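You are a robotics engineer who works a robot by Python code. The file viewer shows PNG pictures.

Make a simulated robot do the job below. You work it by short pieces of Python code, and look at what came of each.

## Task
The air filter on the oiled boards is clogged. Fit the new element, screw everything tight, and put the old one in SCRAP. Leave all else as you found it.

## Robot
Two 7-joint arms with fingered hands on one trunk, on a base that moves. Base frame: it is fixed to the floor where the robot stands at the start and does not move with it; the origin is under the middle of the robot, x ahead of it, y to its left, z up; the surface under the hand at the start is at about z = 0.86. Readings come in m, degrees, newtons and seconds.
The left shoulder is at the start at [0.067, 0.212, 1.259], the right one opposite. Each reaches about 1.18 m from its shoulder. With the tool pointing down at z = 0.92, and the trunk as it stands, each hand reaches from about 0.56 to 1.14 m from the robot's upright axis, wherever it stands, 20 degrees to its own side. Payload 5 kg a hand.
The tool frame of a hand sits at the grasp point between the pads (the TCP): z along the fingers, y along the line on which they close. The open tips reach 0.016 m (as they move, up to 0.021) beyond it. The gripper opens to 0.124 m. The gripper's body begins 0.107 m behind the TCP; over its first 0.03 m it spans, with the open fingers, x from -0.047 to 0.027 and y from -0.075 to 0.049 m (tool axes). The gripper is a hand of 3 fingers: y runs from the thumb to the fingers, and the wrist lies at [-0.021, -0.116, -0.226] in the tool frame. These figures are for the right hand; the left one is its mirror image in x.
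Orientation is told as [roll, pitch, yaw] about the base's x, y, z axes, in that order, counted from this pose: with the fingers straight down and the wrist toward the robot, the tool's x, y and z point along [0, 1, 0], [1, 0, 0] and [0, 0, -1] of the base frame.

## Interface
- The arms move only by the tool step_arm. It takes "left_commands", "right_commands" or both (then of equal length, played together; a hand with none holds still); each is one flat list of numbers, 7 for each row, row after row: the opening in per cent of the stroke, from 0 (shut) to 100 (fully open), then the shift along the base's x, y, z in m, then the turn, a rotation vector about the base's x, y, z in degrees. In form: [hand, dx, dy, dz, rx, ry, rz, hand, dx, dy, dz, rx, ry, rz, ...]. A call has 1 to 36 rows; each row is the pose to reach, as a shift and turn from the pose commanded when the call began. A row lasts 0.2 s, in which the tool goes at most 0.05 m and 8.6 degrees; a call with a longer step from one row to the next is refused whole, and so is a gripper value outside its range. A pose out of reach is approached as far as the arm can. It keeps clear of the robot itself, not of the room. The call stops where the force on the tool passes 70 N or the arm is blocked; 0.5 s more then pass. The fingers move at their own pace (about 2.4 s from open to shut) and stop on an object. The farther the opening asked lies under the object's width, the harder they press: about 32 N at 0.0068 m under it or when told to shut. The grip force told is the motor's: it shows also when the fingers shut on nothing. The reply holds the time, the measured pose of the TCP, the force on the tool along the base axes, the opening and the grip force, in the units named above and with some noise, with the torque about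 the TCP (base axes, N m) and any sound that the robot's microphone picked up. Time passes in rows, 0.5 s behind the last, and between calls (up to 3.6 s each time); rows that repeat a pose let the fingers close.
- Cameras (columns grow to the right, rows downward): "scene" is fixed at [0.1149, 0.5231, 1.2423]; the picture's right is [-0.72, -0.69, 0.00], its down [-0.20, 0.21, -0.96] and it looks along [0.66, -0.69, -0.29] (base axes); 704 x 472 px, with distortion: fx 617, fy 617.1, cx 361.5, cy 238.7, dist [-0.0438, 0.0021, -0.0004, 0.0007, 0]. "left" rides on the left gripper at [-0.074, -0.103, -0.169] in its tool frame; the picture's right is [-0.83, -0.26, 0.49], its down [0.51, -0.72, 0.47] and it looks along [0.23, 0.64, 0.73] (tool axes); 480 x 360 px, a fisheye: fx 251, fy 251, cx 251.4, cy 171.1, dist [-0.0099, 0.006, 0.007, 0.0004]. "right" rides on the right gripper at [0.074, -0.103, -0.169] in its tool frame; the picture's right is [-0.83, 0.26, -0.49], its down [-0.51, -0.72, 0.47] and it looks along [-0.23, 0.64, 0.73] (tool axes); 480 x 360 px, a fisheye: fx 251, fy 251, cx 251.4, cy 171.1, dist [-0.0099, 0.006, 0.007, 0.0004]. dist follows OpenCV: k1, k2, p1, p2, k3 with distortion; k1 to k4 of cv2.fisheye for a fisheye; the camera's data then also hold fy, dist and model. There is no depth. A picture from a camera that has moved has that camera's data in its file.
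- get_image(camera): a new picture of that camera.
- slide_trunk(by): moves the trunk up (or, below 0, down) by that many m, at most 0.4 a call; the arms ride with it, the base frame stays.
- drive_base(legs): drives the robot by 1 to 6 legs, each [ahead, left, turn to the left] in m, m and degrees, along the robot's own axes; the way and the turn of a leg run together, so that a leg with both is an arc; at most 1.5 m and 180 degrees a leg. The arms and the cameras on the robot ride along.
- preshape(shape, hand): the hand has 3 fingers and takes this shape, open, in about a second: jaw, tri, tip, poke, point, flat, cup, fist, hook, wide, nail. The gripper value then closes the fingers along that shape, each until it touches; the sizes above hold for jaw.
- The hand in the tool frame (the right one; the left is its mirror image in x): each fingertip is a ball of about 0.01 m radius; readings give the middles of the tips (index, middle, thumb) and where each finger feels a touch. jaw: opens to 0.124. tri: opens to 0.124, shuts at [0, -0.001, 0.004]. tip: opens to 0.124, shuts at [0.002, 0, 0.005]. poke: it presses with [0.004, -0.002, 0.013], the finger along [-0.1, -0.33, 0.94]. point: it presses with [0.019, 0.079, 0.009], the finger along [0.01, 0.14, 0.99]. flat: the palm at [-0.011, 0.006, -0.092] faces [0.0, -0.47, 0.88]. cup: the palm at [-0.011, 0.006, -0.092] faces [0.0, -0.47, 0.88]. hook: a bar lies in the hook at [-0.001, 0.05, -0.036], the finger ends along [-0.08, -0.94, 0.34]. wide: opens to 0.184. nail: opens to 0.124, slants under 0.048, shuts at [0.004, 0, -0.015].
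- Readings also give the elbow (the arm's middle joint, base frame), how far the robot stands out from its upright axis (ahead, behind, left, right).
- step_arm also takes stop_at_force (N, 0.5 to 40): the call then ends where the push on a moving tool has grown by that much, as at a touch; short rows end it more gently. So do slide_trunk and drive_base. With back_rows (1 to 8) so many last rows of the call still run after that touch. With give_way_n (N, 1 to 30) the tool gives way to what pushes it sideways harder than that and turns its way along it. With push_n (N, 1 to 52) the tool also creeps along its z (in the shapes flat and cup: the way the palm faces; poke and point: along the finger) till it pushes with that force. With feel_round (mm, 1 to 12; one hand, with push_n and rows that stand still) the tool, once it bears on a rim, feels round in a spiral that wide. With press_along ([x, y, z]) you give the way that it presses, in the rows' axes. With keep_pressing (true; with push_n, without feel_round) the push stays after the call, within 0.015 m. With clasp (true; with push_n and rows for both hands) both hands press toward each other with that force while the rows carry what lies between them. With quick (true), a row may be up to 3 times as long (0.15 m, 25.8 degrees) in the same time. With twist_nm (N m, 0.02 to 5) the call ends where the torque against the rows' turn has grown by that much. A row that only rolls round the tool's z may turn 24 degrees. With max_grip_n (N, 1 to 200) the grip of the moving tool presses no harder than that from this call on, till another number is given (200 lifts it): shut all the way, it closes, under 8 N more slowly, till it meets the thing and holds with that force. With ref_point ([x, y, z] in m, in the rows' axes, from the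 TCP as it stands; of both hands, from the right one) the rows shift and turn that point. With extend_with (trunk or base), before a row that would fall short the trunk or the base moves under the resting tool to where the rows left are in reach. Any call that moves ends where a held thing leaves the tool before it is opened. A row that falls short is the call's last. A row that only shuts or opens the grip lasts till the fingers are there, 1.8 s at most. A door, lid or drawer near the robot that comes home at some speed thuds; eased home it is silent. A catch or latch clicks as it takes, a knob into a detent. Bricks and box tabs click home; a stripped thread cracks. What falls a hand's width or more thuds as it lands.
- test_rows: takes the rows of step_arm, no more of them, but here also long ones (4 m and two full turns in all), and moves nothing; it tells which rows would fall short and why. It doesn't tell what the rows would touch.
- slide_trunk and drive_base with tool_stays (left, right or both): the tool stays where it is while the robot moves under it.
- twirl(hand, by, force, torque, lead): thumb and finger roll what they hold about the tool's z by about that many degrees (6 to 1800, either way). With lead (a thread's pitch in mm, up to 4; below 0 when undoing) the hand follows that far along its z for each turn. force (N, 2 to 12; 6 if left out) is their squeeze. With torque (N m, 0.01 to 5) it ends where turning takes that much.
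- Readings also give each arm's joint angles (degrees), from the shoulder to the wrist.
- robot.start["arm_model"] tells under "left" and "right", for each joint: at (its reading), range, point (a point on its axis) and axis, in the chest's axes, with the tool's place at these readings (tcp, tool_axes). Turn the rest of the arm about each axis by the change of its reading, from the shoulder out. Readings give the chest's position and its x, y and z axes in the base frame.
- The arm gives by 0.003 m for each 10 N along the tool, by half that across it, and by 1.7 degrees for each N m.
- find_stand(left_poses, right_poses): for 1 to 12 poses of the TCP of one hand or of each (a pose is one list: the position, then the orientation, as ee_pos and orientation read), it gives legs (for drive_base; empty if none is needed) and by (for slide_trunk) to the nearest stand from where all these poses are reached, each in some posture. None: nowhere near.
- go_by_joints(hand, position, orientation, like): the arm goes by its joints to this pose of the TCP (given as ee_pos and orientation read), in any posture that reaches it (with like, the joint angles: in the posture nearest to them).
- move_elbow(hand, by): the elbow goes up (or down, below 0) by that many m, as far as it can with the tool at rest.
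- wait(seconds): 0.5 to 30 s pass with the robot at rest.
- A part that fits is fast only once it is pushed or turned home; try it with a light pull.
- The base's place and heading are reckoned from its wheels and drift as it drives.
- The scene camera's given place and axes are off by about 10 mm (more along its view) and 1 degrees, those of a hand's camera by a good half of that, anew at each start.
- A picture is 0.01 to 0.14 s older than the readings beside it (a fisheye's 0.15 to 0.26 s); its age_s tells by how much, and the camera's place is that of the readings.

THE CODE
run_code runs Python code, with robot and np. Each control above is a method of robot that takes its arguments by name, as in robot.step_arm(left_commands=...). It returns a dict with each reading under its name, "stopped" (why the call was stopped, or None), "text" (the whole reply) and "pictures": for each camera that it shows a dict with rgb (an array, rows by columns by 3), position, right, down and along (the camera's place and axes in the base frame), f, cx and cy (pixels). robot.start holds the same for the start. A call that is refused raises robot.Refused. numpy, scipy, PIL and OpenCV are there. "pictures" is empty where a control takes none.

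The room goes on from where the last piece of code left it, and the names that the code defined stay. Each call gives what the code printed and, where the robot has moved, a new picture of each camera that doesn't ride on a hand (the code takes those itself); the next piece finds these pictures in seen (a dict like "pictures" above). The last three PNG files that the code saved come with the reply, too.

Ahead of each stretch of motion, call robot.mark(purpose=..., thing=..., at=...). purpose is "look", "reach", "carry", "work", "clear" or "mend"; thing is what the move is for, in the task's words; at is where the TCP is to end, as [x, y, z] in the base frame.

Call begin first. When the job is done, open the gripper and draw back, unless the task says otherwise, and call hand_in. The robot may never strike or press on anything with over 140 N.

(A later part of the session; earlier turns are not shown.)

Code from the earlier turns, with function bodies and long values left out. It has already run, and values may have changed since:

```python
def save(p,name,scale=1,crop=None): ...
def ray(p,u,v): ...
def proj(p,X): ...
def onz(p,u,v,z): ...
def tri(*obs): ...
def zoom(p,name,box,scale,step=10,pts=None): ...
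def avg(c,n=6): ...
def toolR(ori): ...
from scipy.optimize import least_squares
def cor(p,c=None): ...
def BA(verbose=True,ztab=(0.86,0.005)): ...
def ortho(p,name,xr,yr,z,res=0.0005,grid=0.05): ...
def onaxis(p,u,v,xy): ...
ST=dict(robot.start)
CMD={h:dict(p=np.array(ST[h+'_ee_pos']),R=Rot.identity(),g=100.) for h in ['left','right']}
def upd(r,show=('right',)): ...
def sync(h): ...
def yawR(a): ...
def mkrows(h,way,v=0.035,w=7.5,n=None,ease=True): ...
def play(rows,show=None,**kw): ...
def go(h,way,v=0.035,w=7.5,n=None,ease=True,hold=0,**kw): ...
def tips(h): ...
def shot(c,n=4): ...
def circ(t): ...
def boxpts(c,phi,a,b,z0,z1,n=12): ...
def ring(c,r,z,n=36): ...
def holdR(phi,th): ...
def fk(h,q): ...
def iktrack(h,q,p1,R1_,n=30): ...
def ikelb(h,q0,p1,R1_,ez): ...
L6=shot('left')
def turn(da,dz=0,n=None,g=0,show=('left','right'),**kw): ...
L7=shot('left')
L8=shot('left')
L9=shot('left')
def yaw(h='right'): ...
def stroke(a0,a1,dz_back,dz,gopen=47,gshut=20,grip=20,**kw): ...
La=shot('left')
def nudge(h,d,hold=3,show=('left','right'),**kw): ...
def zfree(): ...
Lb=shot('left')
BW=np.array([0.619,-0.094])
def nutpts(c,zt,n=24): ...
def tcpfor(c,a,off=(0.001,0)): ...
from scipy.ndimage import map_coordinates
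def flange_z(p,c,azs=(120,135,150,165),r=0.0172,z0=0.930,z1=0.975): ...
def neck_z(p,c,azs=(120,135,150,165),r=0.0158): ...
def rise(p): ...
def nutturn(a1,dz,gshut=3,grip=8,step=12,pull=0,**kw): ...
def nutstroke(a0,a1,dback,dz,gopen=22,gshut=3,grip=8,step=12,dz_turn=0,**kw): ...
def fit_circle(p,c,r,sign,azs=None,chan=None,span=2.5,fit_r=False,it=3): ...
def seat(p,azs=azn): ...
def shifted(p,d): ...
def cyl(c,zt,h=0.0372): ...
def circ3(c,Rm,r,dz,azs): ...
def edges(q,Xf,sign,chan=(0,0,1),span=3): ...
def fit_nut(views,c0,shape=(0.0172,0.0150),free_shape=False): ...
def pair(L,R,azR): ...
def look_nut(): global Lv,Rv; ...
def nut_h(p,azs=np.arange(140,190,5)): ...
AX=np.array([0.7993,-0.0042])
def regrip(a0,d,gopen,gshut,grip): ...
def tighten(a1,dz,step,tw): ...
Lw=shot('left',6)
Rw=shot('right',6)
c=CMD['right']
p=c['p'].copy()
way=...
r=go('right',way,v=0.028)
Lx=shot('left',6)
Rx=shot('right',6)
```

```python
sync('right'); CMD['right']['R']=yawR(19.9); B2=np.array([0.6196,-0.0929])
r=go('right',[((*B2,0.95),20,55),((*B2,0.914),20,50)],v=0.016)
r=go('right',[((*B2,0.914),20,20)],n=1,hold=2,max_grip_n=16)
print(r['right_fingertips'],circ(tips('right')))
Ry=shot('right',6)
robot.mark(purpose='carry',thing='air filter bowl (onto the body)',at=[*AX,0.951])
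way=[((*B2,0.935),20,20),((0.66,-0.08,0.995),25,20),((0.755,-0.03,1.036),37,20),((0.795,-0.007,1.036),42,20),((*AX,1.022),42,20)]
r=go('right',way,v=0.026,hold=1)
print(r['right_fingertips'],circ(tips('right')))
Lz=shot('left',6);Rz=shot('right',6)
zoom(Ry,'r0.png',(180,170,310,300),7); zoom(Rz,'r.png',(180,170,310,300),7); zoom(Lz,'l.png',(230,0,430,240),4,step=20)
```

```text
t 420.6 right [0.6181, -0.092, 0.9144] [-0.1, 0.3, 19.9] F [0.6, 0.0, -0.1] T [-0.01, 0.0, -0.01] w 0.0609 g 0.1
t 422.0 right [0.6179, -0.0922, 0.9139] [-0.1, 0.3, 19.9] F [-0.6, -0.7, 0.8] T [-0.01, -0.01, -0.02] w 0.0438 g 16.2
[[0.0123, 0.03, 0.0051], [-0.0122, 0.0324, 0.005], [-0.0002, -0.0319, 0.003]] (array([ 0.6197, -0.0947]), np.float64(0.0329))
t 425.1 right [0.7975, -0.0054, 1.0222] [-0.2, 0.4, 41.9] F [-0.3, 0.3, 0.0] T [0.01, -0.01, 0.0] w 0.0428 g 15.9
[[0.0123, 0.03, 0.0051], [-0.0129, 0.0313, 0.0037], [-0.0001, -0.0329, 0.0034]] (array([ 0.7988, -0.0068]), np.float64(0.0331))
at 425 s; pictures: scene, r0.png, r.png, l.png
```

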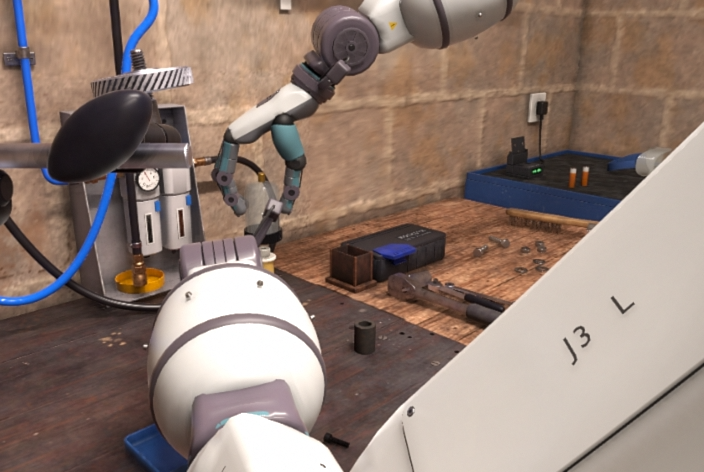

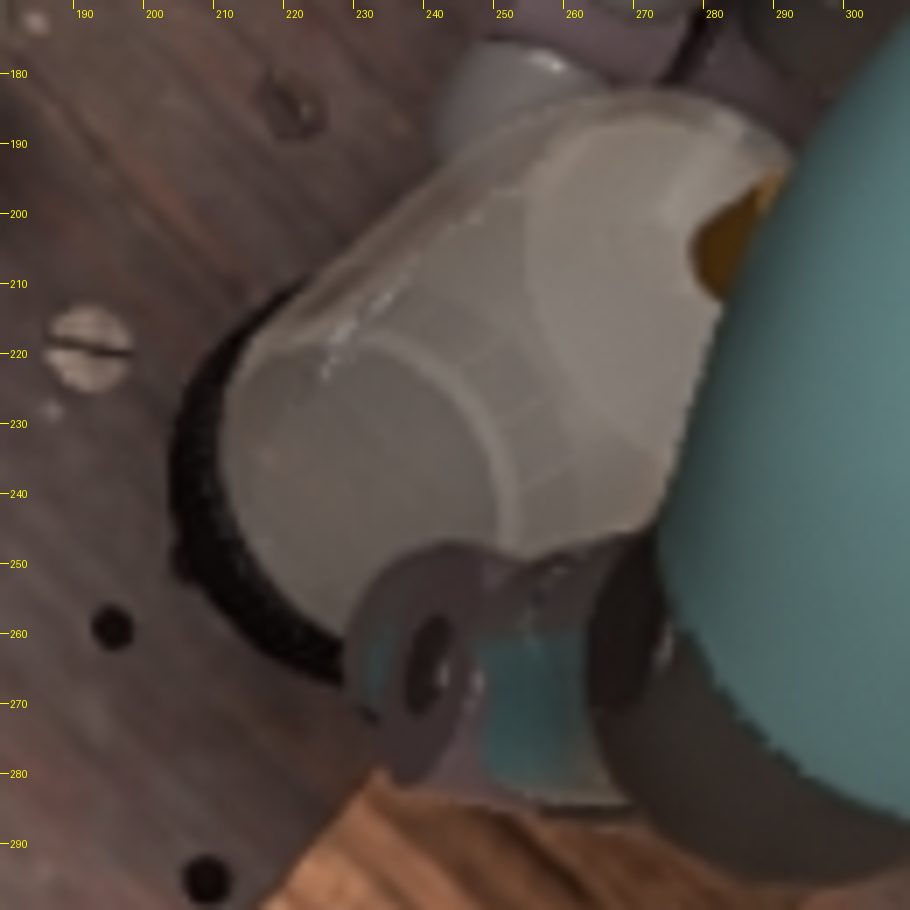

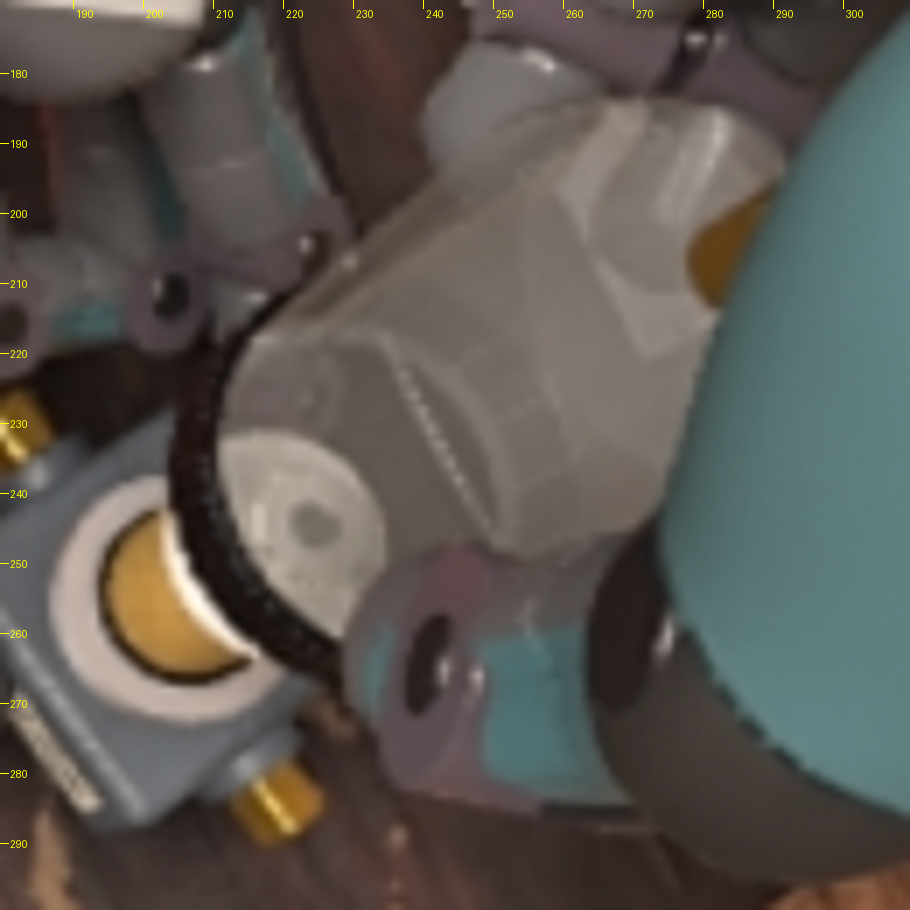

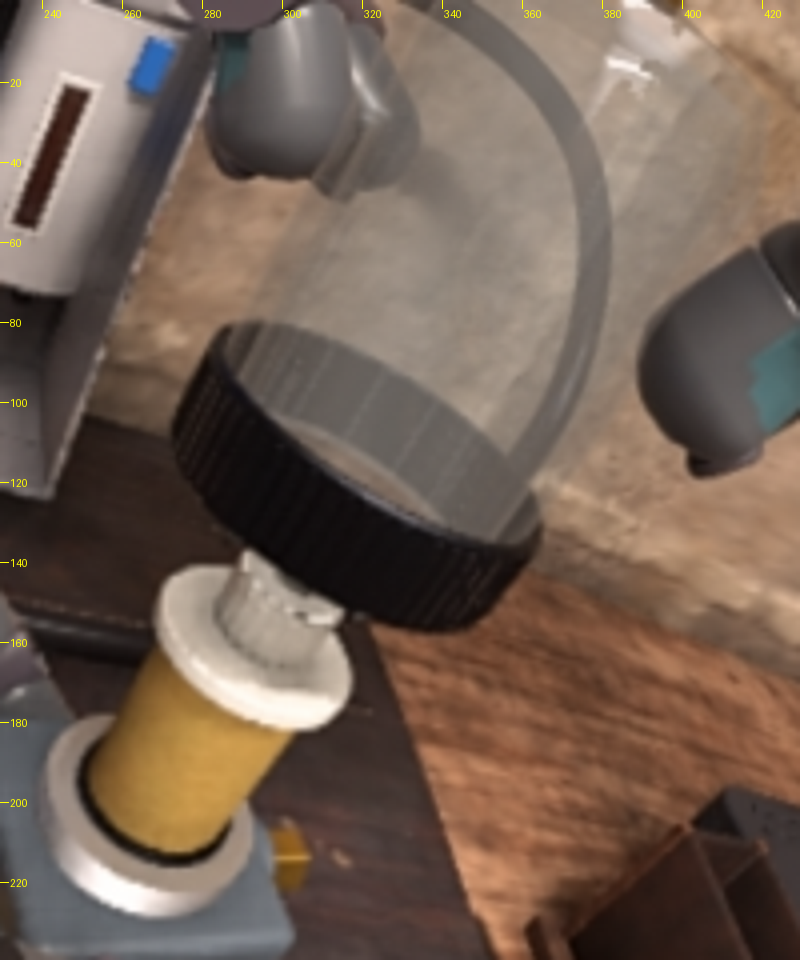

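```python
def fit_ring(views,c0,r,free_r=False):
    x=np.r_[c0,r]
    def parts(x): return [(q,lambda k,da,azs=azs:circ3(x[:3],np.eye(3),x[3]*k,0,azs+da)) for q,azs in views]
    for it in range(5):
        E=[]
        for q,f in parts(x):
            q2=dict(q); q2['rgb']=np.log(q['rgb'].astype(float).clip(0,70)+10); E.append(edges(q2,f,+1,(1,0,0),span=4 if it<2 else 2))
        def res(y): return np.concatenate([((proj(q,f(1,0))-e)*n).sum(1) for (q,f),(e,n) in zip(parts(y),E)]+[[(y[3]-r)*(10 if free_r else 1e5)]])
        sol=least_squares(res,x,loss='soft_l1',f_scale=0.3,x_scale=0.001); x=sol.x
    return x,np.abs(sol.fun).mean()
def look_bowl(L,R,zb,azR=np.arange(120,260,6)):
    qL,qR,sL=pair(L,R,azR)
    x,e=fit_ring([(qL,np.arange(72,232,4)),(qR,np.arange(125,245,4))],[*sL[:2],zb],0.0272,True); print(x.round(4),'offset mm',((x[:3]-sL)*1000).round(1),e)
    mp=np.vstack([ring(x,x[3],x[2]),ring(x,x[3],x[2]+0.0135),ring(x,0.0047,x[2]+0.097,12),ring(sL,0.0158,0.9015)])
    zoom(R,'r.png',(180,170,310,300),7,pts=proj(qR,mp)); zoom(L,'l.png',(220,20,400,240),5,step=20,pts=proj(qL,mp)); return x,sL
x,sL=look_bowl(Lz,Rz,0.969)
```

```text
[ 0.7994 -0.0042  0.9709  0.0266] offset mm [ 0.8  0.2 69.4] 0.5231263346347567
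at 425 s; pictures: r.png, l.png
```

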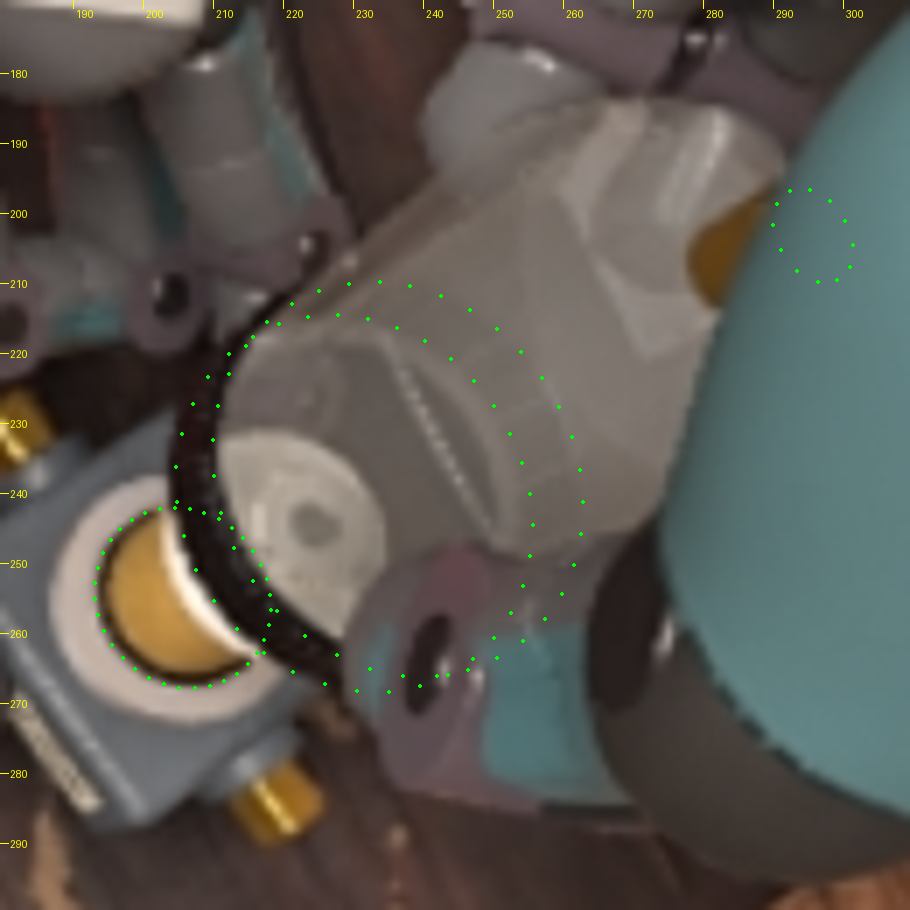

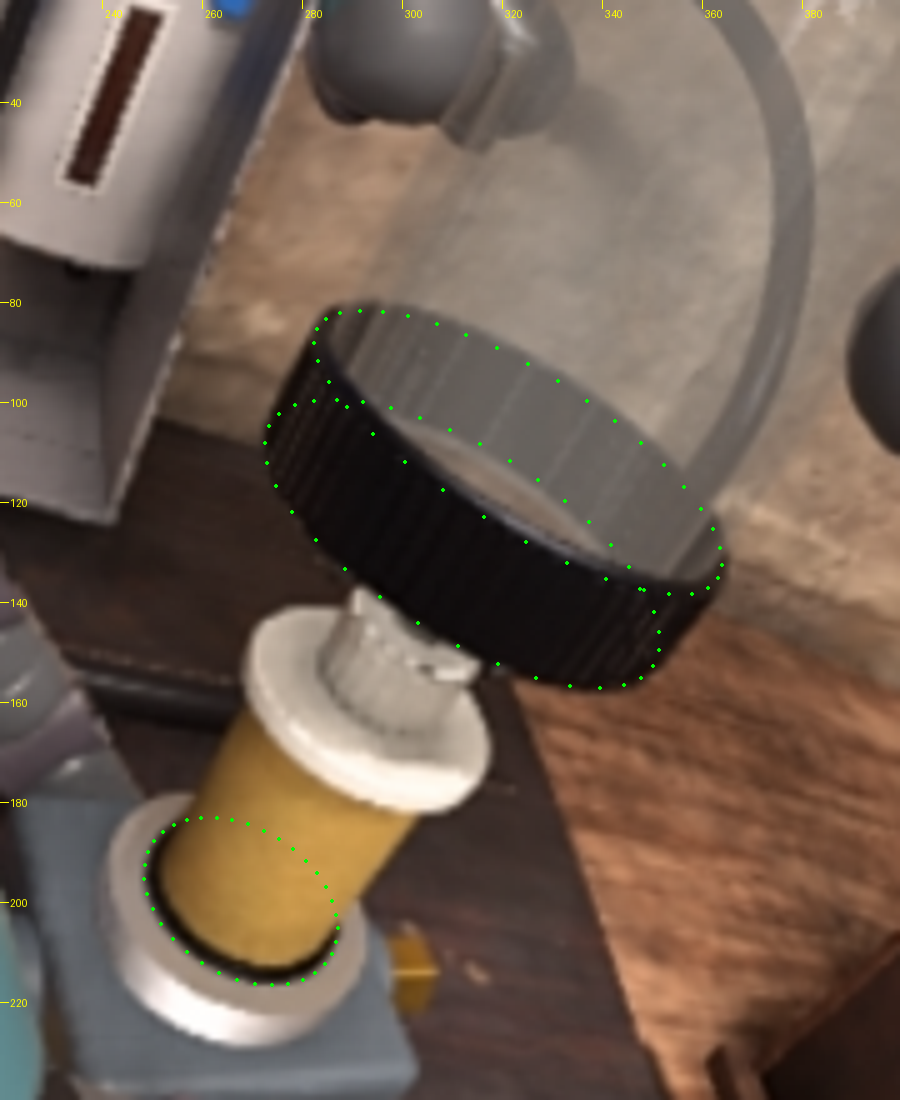

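```python
p=CMD['right']['p']+[-0.0005,0,0]
r=go('right',[(p+[0,0,-0.01],42,20),(p+[0,0,-0.063],42,20)],v=0.005,ease=False,stop_at_force=4,show=('left','right'))
Lz2=shot('left',6);Rz2=shot('right',6)
qL=cor(Lz2); qL['position']=cor(Lz)['position']; 
for k in ['right','down','along']: qL[k]=cor(Lz)[k]
x,e=fit_ring([(qL,np.arange(72,232,4))],[*sL[:2],ST['right_ee_pos'][2]-0.0518],0.0266,False); print(x,(x[:3]-sL)*1000,e)
zoom(Lz2,'l.png',(215,130,345,260),7,pts=proj(qL,np.vstack([ring(sL,0.0266,ST['right_ee_pos'][2]-0.0515),ring(sL,0.0158,0.9015)]))); zoom(Rz2,'r.png',(180,170,310,300),7)
```

```text
t 428.3 left [0.799, 0.007, 0.8796] [-52.2, -0.2, 12.1] F [1.3, -0.3, 0.1] T [0.01, -0.09, -0.01] w 0.0458 g 32.4
t 428.3 right [0.7985, -0.0043, 0.9598] [-0.2, 0.4, 41.9] F [0.1, -1.1, -0.7] T [-0.02, 0.01, -0.02] w 0.0427 g 16.3
[ 0.79611588 -0.00260996  0.91170449  0.0266    ] [-2.42719423  1.76973681 10.20449245] 0.2317068170860173
at 428 s; pictures: scene, l.png, r.png
```

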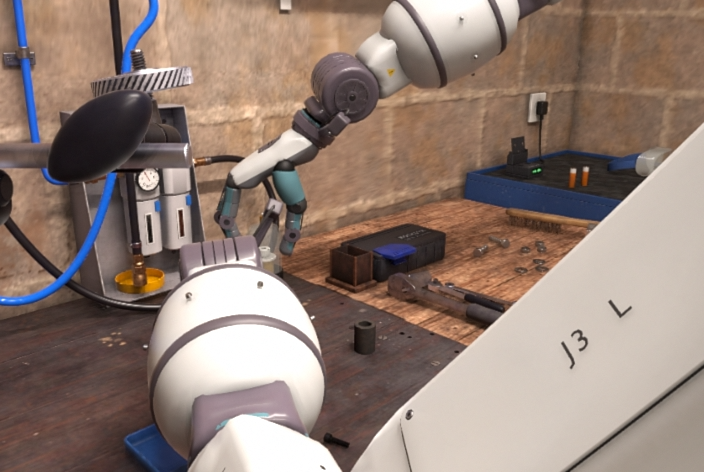

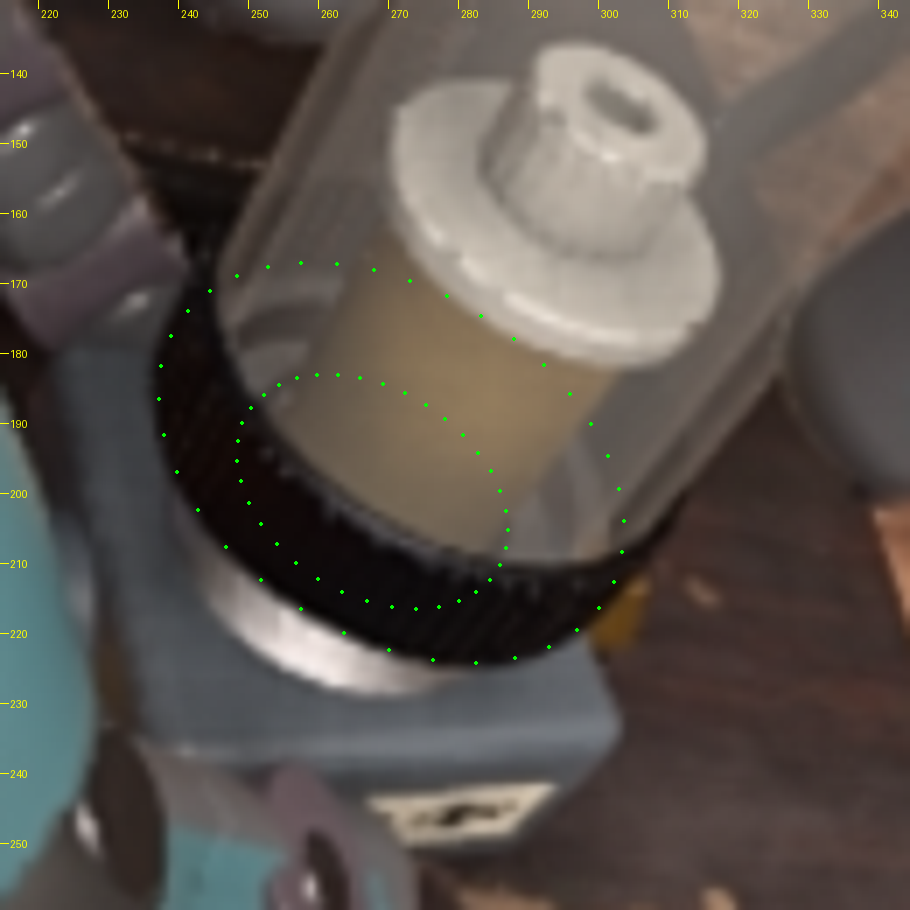

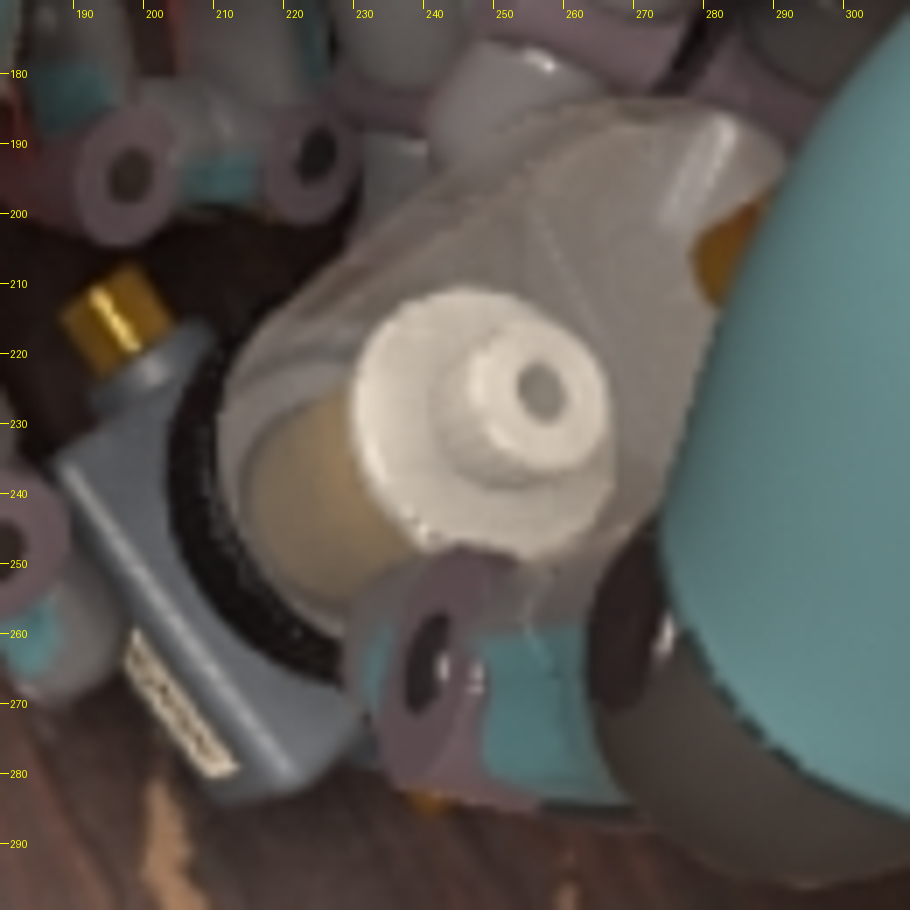

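```python
p=CMD['right']['p'].copy()
r=go('right',[(p+[0,0,-0.014],42,20)],v=0.002,ease=False,stop_at_force=3,show=('left','right'))
Lz3=shot('left',6)
def collar(L,z0):
    q=dict(qL); q['rgb']=L['rgb']; return q
zb=ST['right_ee_pos'][2]-0.0515
zoom(Lz3,'l.png',(200,80,360,260),6,step=20,pts=proj(qL,np.vstack([ring(sL,0.0266,zb),ring(sL,0.0047,zb+0.097,12)])))
print(zb,circ(tips('right')))
```

```text
STOPPED: stopped in row 6 (right hand): the force on the tool changed by as much as was asked; the commanded pose now lies on the row's line, as far along as the tool got
t 430.1 left [0.7987, 0.0071, 0.8796] [-52.2, -0.1, 12.0] F [-1.7, 0.5, 0.5] T [0.0, -0.08, 0.0] w 0.0458 g 31.7
t 430.1 right [0.7974, -0.0043, 0.9485] [-0.2, 0.4, 41.9] F [1.2, -1.3, -1.5] T [-0.02, -0.06, 0.01] w 0.0427 g 16.1
0.897 (array([ 0.7984, -0.0054]), np.float64(0.033))
at 430 s; pictures: scene, l.png
```

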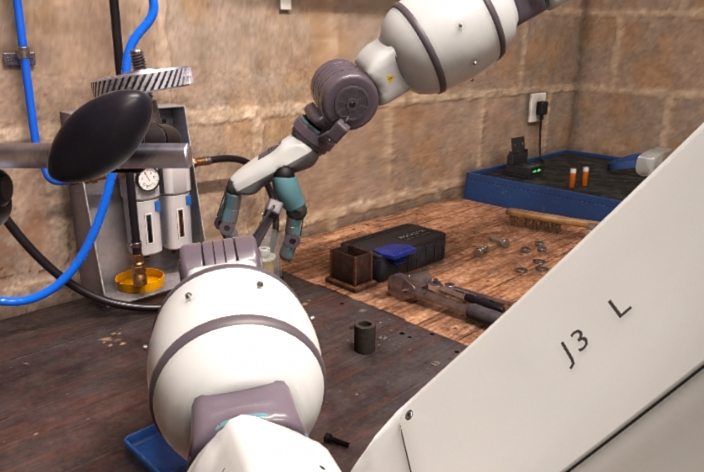

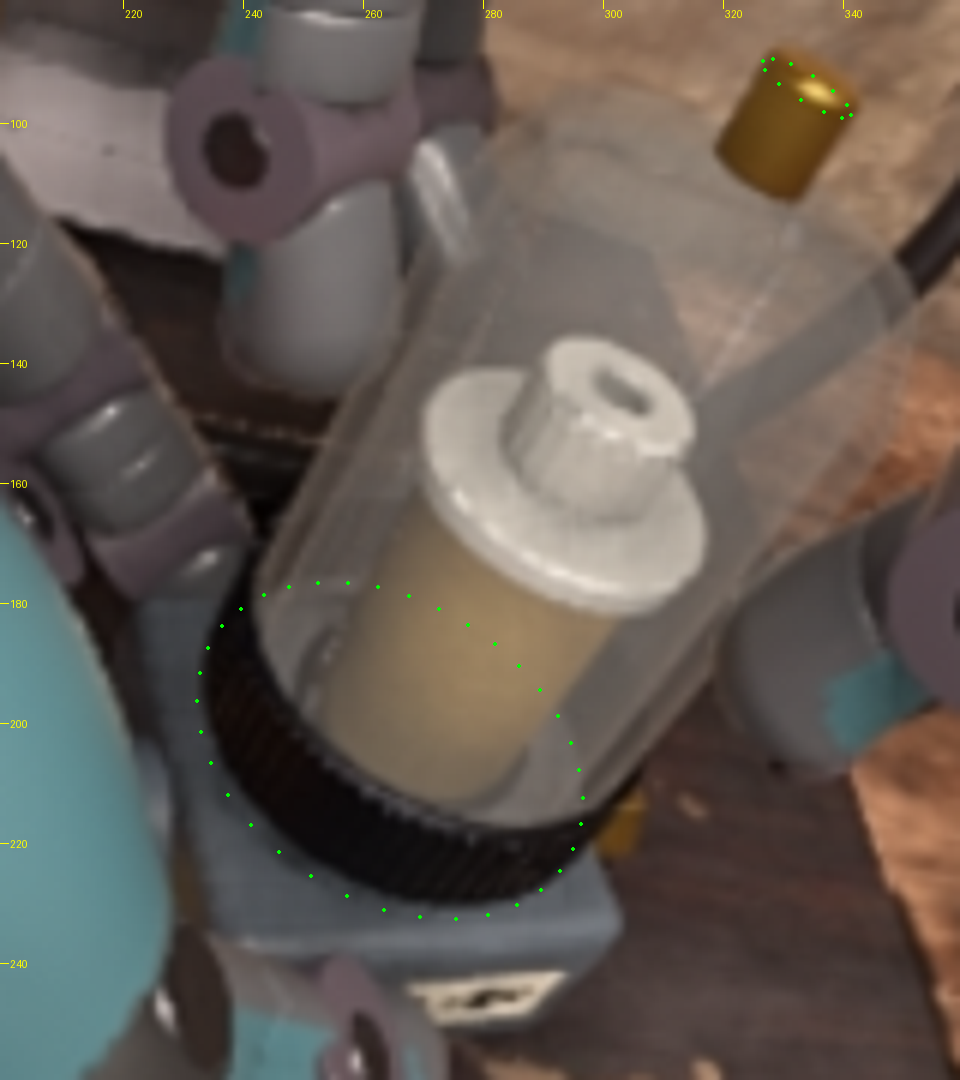

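```python
def collar_h(p,azs=np.arange(130,200,5)):
    g=p['rgb'].astype(float).mean(2); out=[]
    for az in azs:
        zs=np.arange(0.8885,0.905,0.00005); X=np.c_[np.full(len(zs),sL[0]+0.0266*np.cos(np.radians(az))),np.full(len(zs),sL[1]+0.0266*np.sin(np.radians(az))),zs]
        uv=proj(qL,X); I=map_coordinates(g,[uv[:,1],uv[:,0]],order=3); out.append(zs[np.argmin(np.gradient(np.log(I+15)))])
    return round(1000*(np.median(out)-0.89),2)
print([collar_h(p) for p in (L6,L7,L8,L9,La,Lb,Lz3)])
robot.mark(purpose='work',thing='air filter bowl (screw on)',at=[*AX,0.945])
CMD['right']['R']=yawR(42)
r=nudge('right',[0,0,-0.0012],hold=0)
r=tighten(-70,-0.0008,7.5,0.25)
Lz4=shot('left',6); print(collar_h(Lz4),circ(tips('right'))); zoom(Lz4,'l.png',(200,80,360,260),6,step=20)
```

```text
[np.float64(4.07), np.float64(5.05), np.float64(5.17), np.float64(5.1), np.float64(5.12), np.float64(13.8), np.float64(10.3)]
t 430.6 left [0.7987, 0.0071, 0.8796] [-52.2, -0.1, 12.0] F [-0.4, 0.8, -0.5] T [0.0, -0.08, -0.01] w 0.0458 g 32.0
t 430.6 right [0.7974, -0.0046, 0.9482] [-0.2, 0.3, 41.9] F [2.0, -0.5, 1.0] T [0.02, -0.03, -0.03] w 0.0427 g 16.5
mean None None
t 434.0 left [0.7968, 0.0086, 0.8777] [-52.2, -0.2, 11.9] F [-3.7, -0.1, -0.3] T [0.03, -0.14, -0.12] w 0.0457 g 31.8
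t 434.0 right [0.7983, -0.0044, 0.9489] [-0.2, 0.3, -70.1] F [2.9, -1.6, 2.0] T [-0.03, -0.01, -0.01] w 0.042 g 15.5
    [[0.0123, 0.03, 0.0051], [-0.0122, 0.0323, 0.0044], [0.001, -0.032, 0.0042]] [[0.0104, 0.024, 0.0047], [-0.0097, 0.0253, 0.0049], [0.0002, -0.024, 0.0043]]
    []
9.3 (array([ 0.7959, -0.006 ]), np.float64(0.0329))
at 434 s; pictures: scene, l.png
```

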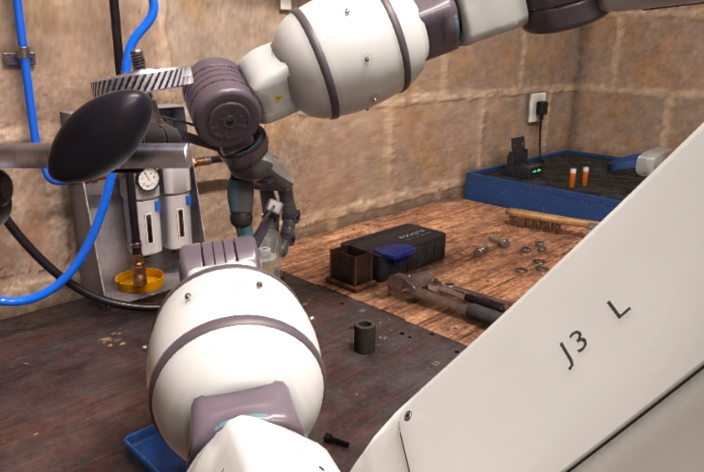

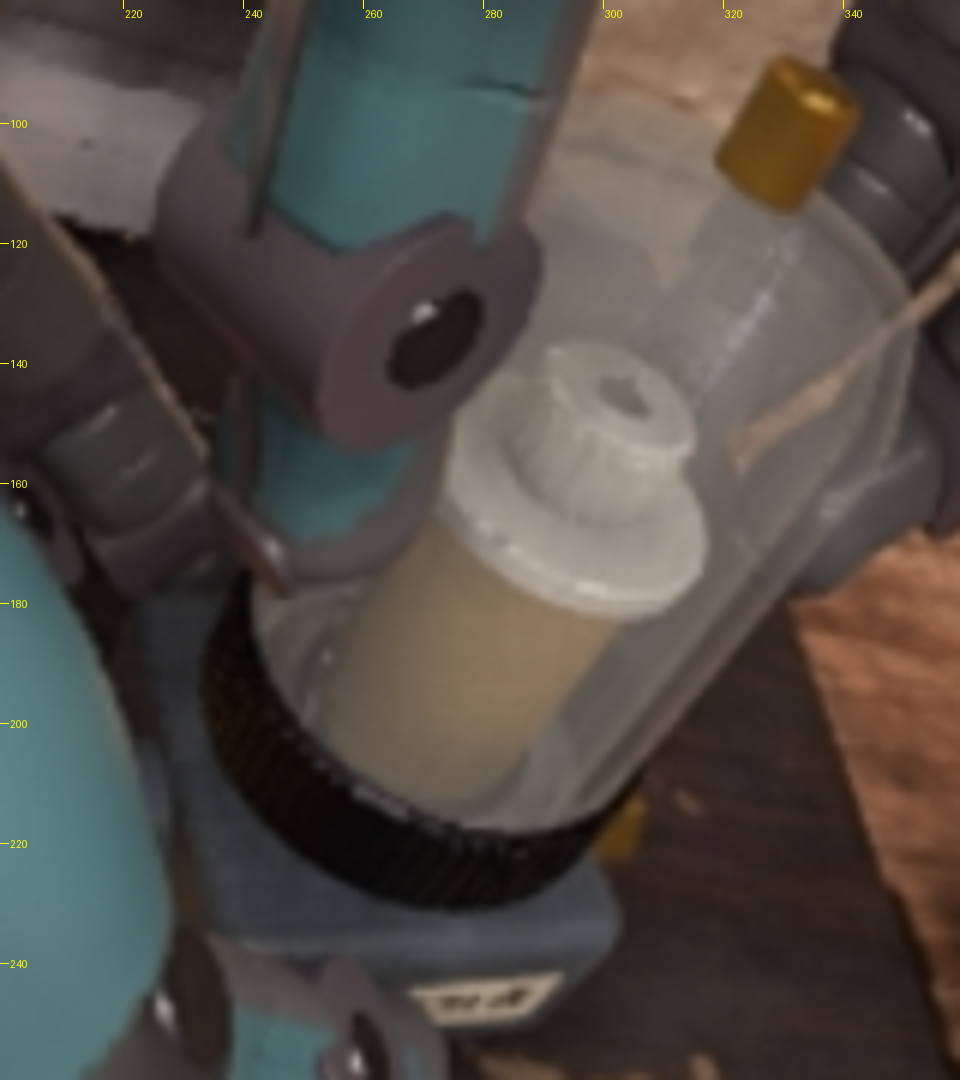

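```python
TB=112
for k in range(7):
    regrip(42,[0.0006 if k==0 else 0,0,0.0002 if k==0 else -0.0008],47,20,18)
    r=tighten(-70,0,11.5,0.25); TB+=112
    Lz4=shot('left',4); print(TB,collar_h(Lz4))
    if r['stopped'] or r['right_torque'][2]>0.15: break
zoom(Lz4,'l.png',(200,80,360,260),6,step=20)
```

```text
t 439.2 right [0.7981, -0.0044, 0.9479] [-0.4, 0.4, 41.9] F [0.3, 0.5, 0.1] T [0.02, -0.02, -0.06] w 0.0418 g 18.0
t 441.7 left [0.7974, 0.0071, 0.8786] [-52.2, -0.1, 12.0] F [-2.5, -0.8, 0.9] T [-0.03, -0.06, -0.01] w 0.0457 g 32.3
t 441.7 right [0.7997, -0.0042, 0.9481] [0.0, 0.1, -70.3] F [2.6, -0.2, -0.2] T [-0.07, -0.05, 0.07] w 0.0403 g 18.5
    [[0.0128, 0.0285, 0.0052], [-0.0122, 0.0312, 0.0048], [0.0011, -0.0328, 0.0027]] [[0.0095, 0.0234, 0.0053], [-0.009, 0.0241, 0.0051], [0.0, -0.0252, 0.0031]]
    []
224 8.5
t 446.5 right [0.7977, -0.0046, 0.948] [-0.5, 0.4, 41.7] F [0.1, 0.8, 0.4] T [0.04, 0.01, -0.04] w 0.0418 g 18.0
t 448.9 left [0.7975, 0.0073, 0.8798] [-52.2, -0.3, 11.9] F [-4.1, 0.1, 1.2] T [0.0, -0.18, -0.09] w 0.0456 g 32.2
t 448.9 right [0.7981, -0.0043, 0.9479] [-0.2, 0.1, -70.1] F [4.2, -0.8, -0.4] T [-0.05, -0.04, 0.08] w 0.041 g 18.1
    [[0.0141, 0.0284, 0.0046], [-0.0122, 0.0312, 0.0048], [0.0009, -0.0334, 0.0029]] [[0.0105, 0.0228, 0.0053], [-0.0106, 0.0242, 0.0058], [0.0004, -0.0251, 0.0026]]
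    []
336 7.27
t 454.1 right [0.7981, -0.0052, 0.9464] [-0.4, 0.4, 42.3] F [0.1, 0.9, 0.1] T [-0.01, 0.04, 0.03] w 0.0436 g 18.4
t 456.6 left [0.7986, 0.0082, 0.88] [-52.2, -0.4, 12.0] F [-3.2, 0.4, 0.0] T [0.01, -0.17, -0.09] w 0.0462 g 32.2
t 456.6 right [0.7981, -0.0036, 0.947] [-0.3, 0.1, -70.0] F [4.1, 0.1, 0.7] T [0.02, 0.0, 0.0] w 0.0428 g 18.3
    [[0.0133, 0.029, 0.0049], [-0.0122, 0.0307, 0.0044], [0.001, -0.0325, 0.0026]] [[0.0093, 0.0237, 0.0061], [-0.0106, 0.0239, 0.0046], [0.0013, -0.0253, 0.0026]]
    []
448 6.8
t 460.9 right [0.7966, -0.004, 0.9456] [-0.3, 0.4, 41.8] F [0.3, 0.3, 0.3] T [0.0, -0.05, 0.04] w 0.0425 g 18.1
t 463.5 left [0.7982, 0.0078, 0.8802] [-52.2, -0.2, 11.9] F [-3.4, 0.0, 0.4] T [0.01, -0.22, -0.06] w 0.0459 g 31.7
t 463.5 right [0.7982, -0.0044, 0.9455] [0.0, 0.1, -69.9] F [4.0, 0.1, -0.6] T [-0.06, -0.01, 0.02] w 0.0408 g 18.0
    [[0.0121, 0.0302, 0.0054], [-0.0129, 0.0302, 0.005], [0.0009, -0.0321, 0.0036]] [[0.0088, 0.0242, 0.0051], [-0.0102, 0.0254, 0.0051], [0.0, -0.0254, 0.0038]]
    []
560 5.8
t 467.9 right [0.7959, -0.0045, 0.9451] [-0.3, 0.2, 42.0] F [0.2, 0.3, 0.7] T [0.02, -0.08, -0.06] w 0.0414 g 18.2
t 470.4 left [0.7983, 0.008, 0.8802] [-52.2, -0.3, 11.9] F [-4.4, -0.7, 0.2] T [0.01, -0.18, -0.09] w 0.0459 g 32.2
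t 470.4 right [0.7975, -0.0038, 0.9466] [0.0, 0.1, -70.2] F [4.7, -0.1, -0.2] T [0.03, -0.02, 0.1] w 0.0399 g 17.6
    [[0.0128, 0.0285, 0.0047], [-0.0129, 0.0306, 0.0051], [0.0024, -0.0325, 0.0034]] [[0.0104, 0.0245, 0.0047], [-0.0099, 0.0246, 0.0048], [0.0012, -0.0257, 0.0042]]
    []
672 5.42
t 475.7 right [0.7981, -0.0043, 0.9451] [-0.4, 0.2, 42.0] F [0.5, -0.1, -0.8] T [0.02, 0.0, -0.02] w 0.0418 g 17.7
t 478.1 left [0.7981, 0.0076, 0.8791] [-52.2, -0.1, 11.8] F [-3.8, -0.7, 1.7] T [0.01, -0.09, -0.06] w 0.0459 g 31.9
t 478.1 right [0.7993, -0.0028, 0.9442] [-0.2, 0.0, -69.9] F [3.2, -0.9, 0.5] T [-0.07, -0.04, 0.06] w 0.0415 g 17.8
    [[0.0128, 0.0285, 0.0047], [-0.0129, 0.0306, 0.0051], [0.0007, -0.034, 0.0033]] [[0.0105, 0.0235, 0.0053], [-0.0092, 0.0244, 0.0047], [-0.0007, -0.0254, 0.0025]]
    []
784 4.62
t 482.6 right [0.7977, -0.0044, 0.9442] [-0.3, 0.5, 41.7] F [-1.2, -0.9, 0.2] T [0.03, 0.0, 0.04] w 0.0429 g 18.4
t 485.1 left [0.7968, 0.007, 0.8798] [-52.2, -0.2, 11.8] F [-4.1, -0.1, 0.6] T [0.02, -0.19, -0.05] w 0.0459 g 31.8
t 485.1 right [0.7978, -0.0042, 0.9431] [-0.1, 0.5, -70.1] F [5.2, 0.8, 0.5] T [-0.04, -0.04, 0.06] w 0.0427 g 17.4
    [[0.0131, 0.0301, 0.0052], [-0.0132, 0.0318, 0.0053], [0.001, -0.0325, 0.0034]] [[0.0096, 0.0243, 0.0047], [-0.0101, 0.0237, 0.0058], [0.0004, -0.0237, 0.0029]]
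    []
896 4.7
at 485 s; pictures: scene, l.png
```

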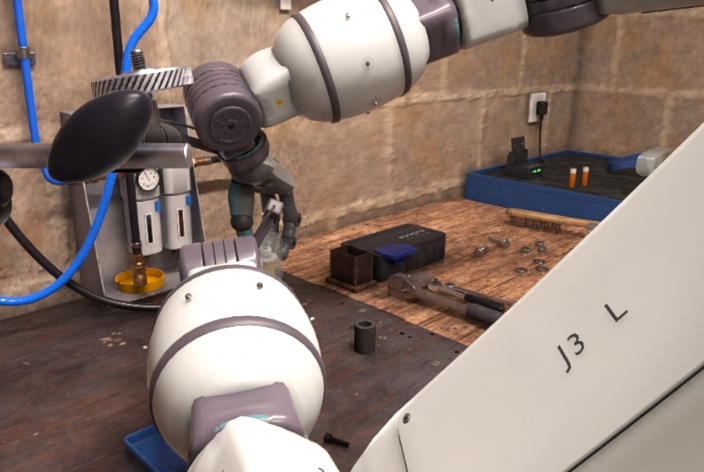

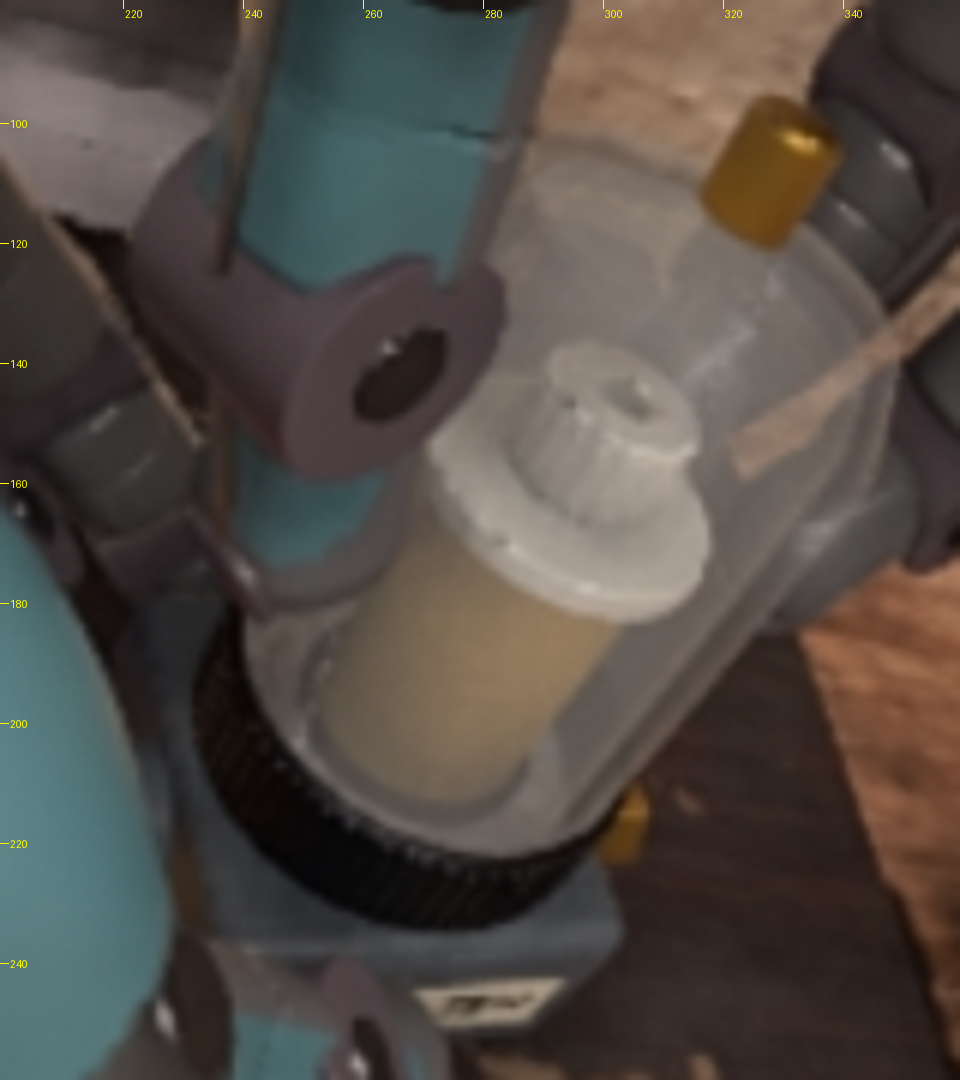

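```python
for k in range(2):
    regrip(42,[0.0005 if k==0 else 0,0,-0.0005 if k==0 else 0],47,18,26)
    y0=yaw(); r=tighten(-70,-0.0006,5.5,0.45); TB+=y0-ST['right_orientation'][2]
    Lz4=shot('left',4); print(TB,collar_h(Lz4))
    if r['stopped'] or r['right_torque'][2]>0.15: break
zoom(Lz4,'l.png',(200,80,360,260),6,step=20)
```

```text
t 490.3 right [0.7973, -0.0031, 0.9441] [-0.4, 0.1, 41.7] F [-0.7, -0.7, -0.4] T [0.06, 0.02, 0.0] w 0.0402 g 26.1
t 494.9 left [0.7966, 0.0075, 0.8796] [-52.0, 0.0, 11.9] F [-2.9, -1.1, 0.3] T [0.01, -0.03, -0.07] w 0.0459 g 31.9
t 494.9 right [0.7991, -0.0041, 0.9436] [-0.2, 0.2, -70.1] F [3.6, -0.2, 0.1] T [-0.06, 0.0, 0.06] w 0.0387 g 26.1
    [[0.0126, 0.0281, 0.0042], [-0.0126, 0.03, 0.005], [0.0013, -0.0334, 0.0041]] [[0.0097, 0.0225, 0.0046], [-0.0102, 0.0235, 0.0056], [0.0003, -0.0251, 0.0037]]
    []
1008.1 3.75
t 499.3 right [0.7977, -0.0041, 0.9428] [-0.5, 0.3, 42.1] F [-0.4, 0.1, 0.1] T [0.01, -0.06, 0.06] w 0.0388 g 25.9
STOPPED: stopped in row 17 (right hand): the torque grew by the amount asked; the commanded pose is now the measured one
t 503.7 left [0.7962, 0.0064, 0.8787] [-52.3, 0.3, 10.6] F [0.0, 0.3, 0.7] T [-0.03, 0.07, -0.41] w 0.0458 g 31.6
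t 503.7 right [0.7982, -0.0031, 0.9419] [0.0, 0.0, -43.3] F [-0.2, -0.4, 0.3] T [0.02, -0.04, 0.46] w 0.0387 g 25.4
    [[0.0127, 0.0275, 0.0053], [-0.0114, 0.0309, 0.0056], [-0.0036, -0.0338, 0.0033]] [[0.0099, 0.0222, 0.0052], [-0.0102, 0.0252, 0.0057], [-0.0031, -0.0245, 0.0021]]
    ['stopped in row 17 (right hand): the torque grew by the amount asked; the commanded pose is now the measured one']
1093.4 2.4
at 504 s; pictures: scene, l.png
```

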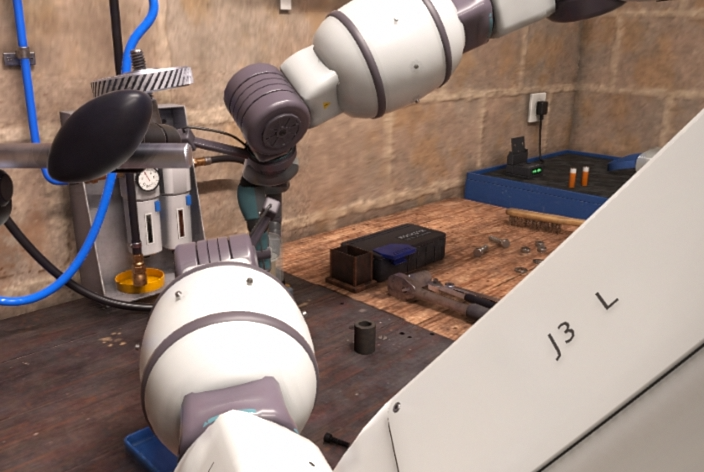

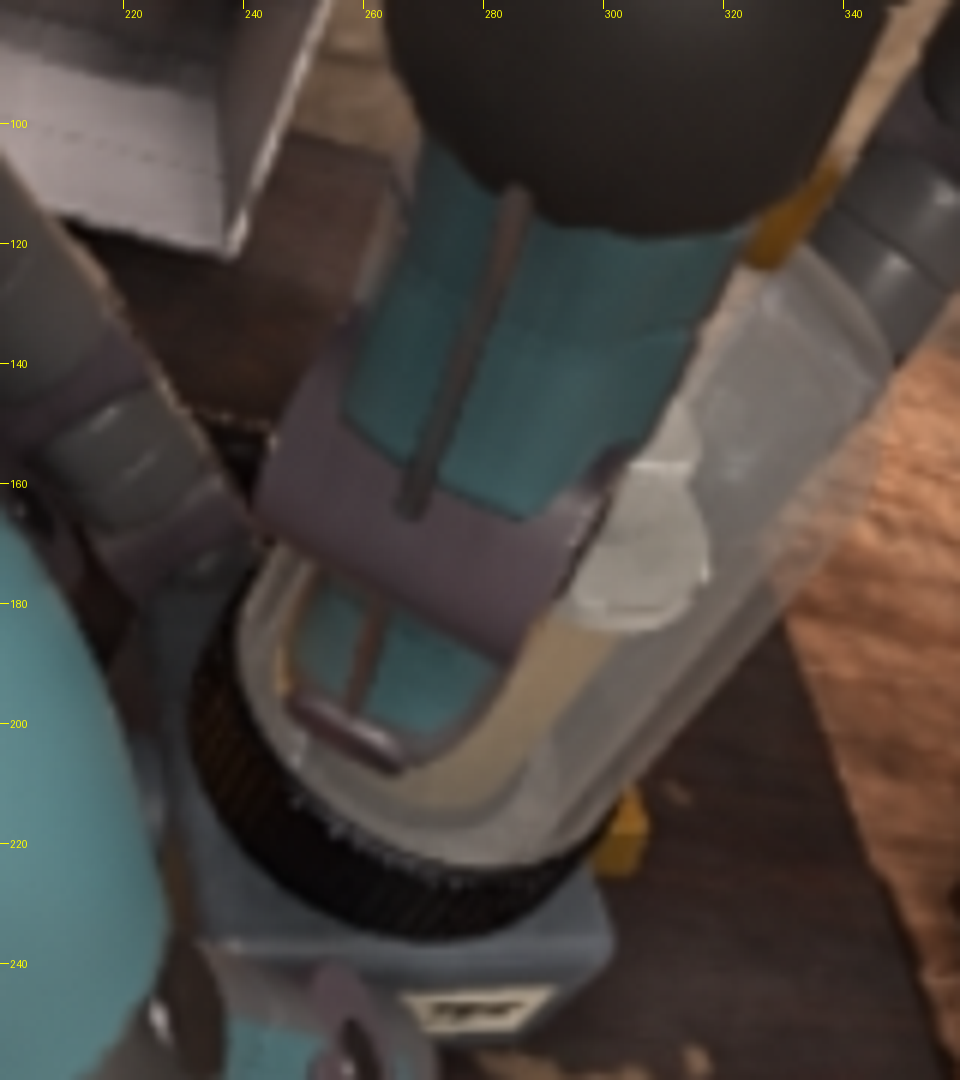

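```python
r=tighten(yaw()-9,0,3,0.22); print(r['left_fingertips'],r['left_touch'])
Lz5=shot('left',4); zoom(Lz5,'l.png',(180,100,360,300),5,step=20)
Rz5=shot('right',4); zoom(Rz5,'r.png',(100,160,340,360),4,step=20)
```

```text
STOPPED: stopped in row 3 (right hand): the torque grew by the amount asked; the commanded pose is now the measured one
t 504.7 left [0.7959, 0.0056, 0.879] [-52.2, 0.5, 9.3] F [1.7, 2.0, -0.2] T [-0.01, 0.07, -0.66] w 0.0464 g 31.4
t 504.7 right [0.7978, -0.0032, 0.9418] [0.2, -0.1, -47.0] F [-0.3, 0.0, 0.4] T [0.0, 0.07, 0.63] w 0.0378 g 25.9
    [[0.0126, 0.0268, 0.0051], [-0.0114, 0.0309, 0.0056], [-0.0036, -0.0338, 0.0033]] [[0.0099, 0.0221, 0.0052], [-0.01, 0.0247, 0.0049], [-0.0034, -0.0258, 0.003]]
    ['stopped in row 3 (right hand): the torque grew by the amount asked; the commanded pose is now the measured one']
[[0.0005, 0.0342, 0.0056], [0.0121, -0.0017, -0.0711], [0.0023, -0.0362, 0.0026]] [[-0.0003, 0.0279, 0.0049], None, [0.0024, -0.0302, 0.0024]]
at 505 s; pictures: scene, l.png, r.png
```

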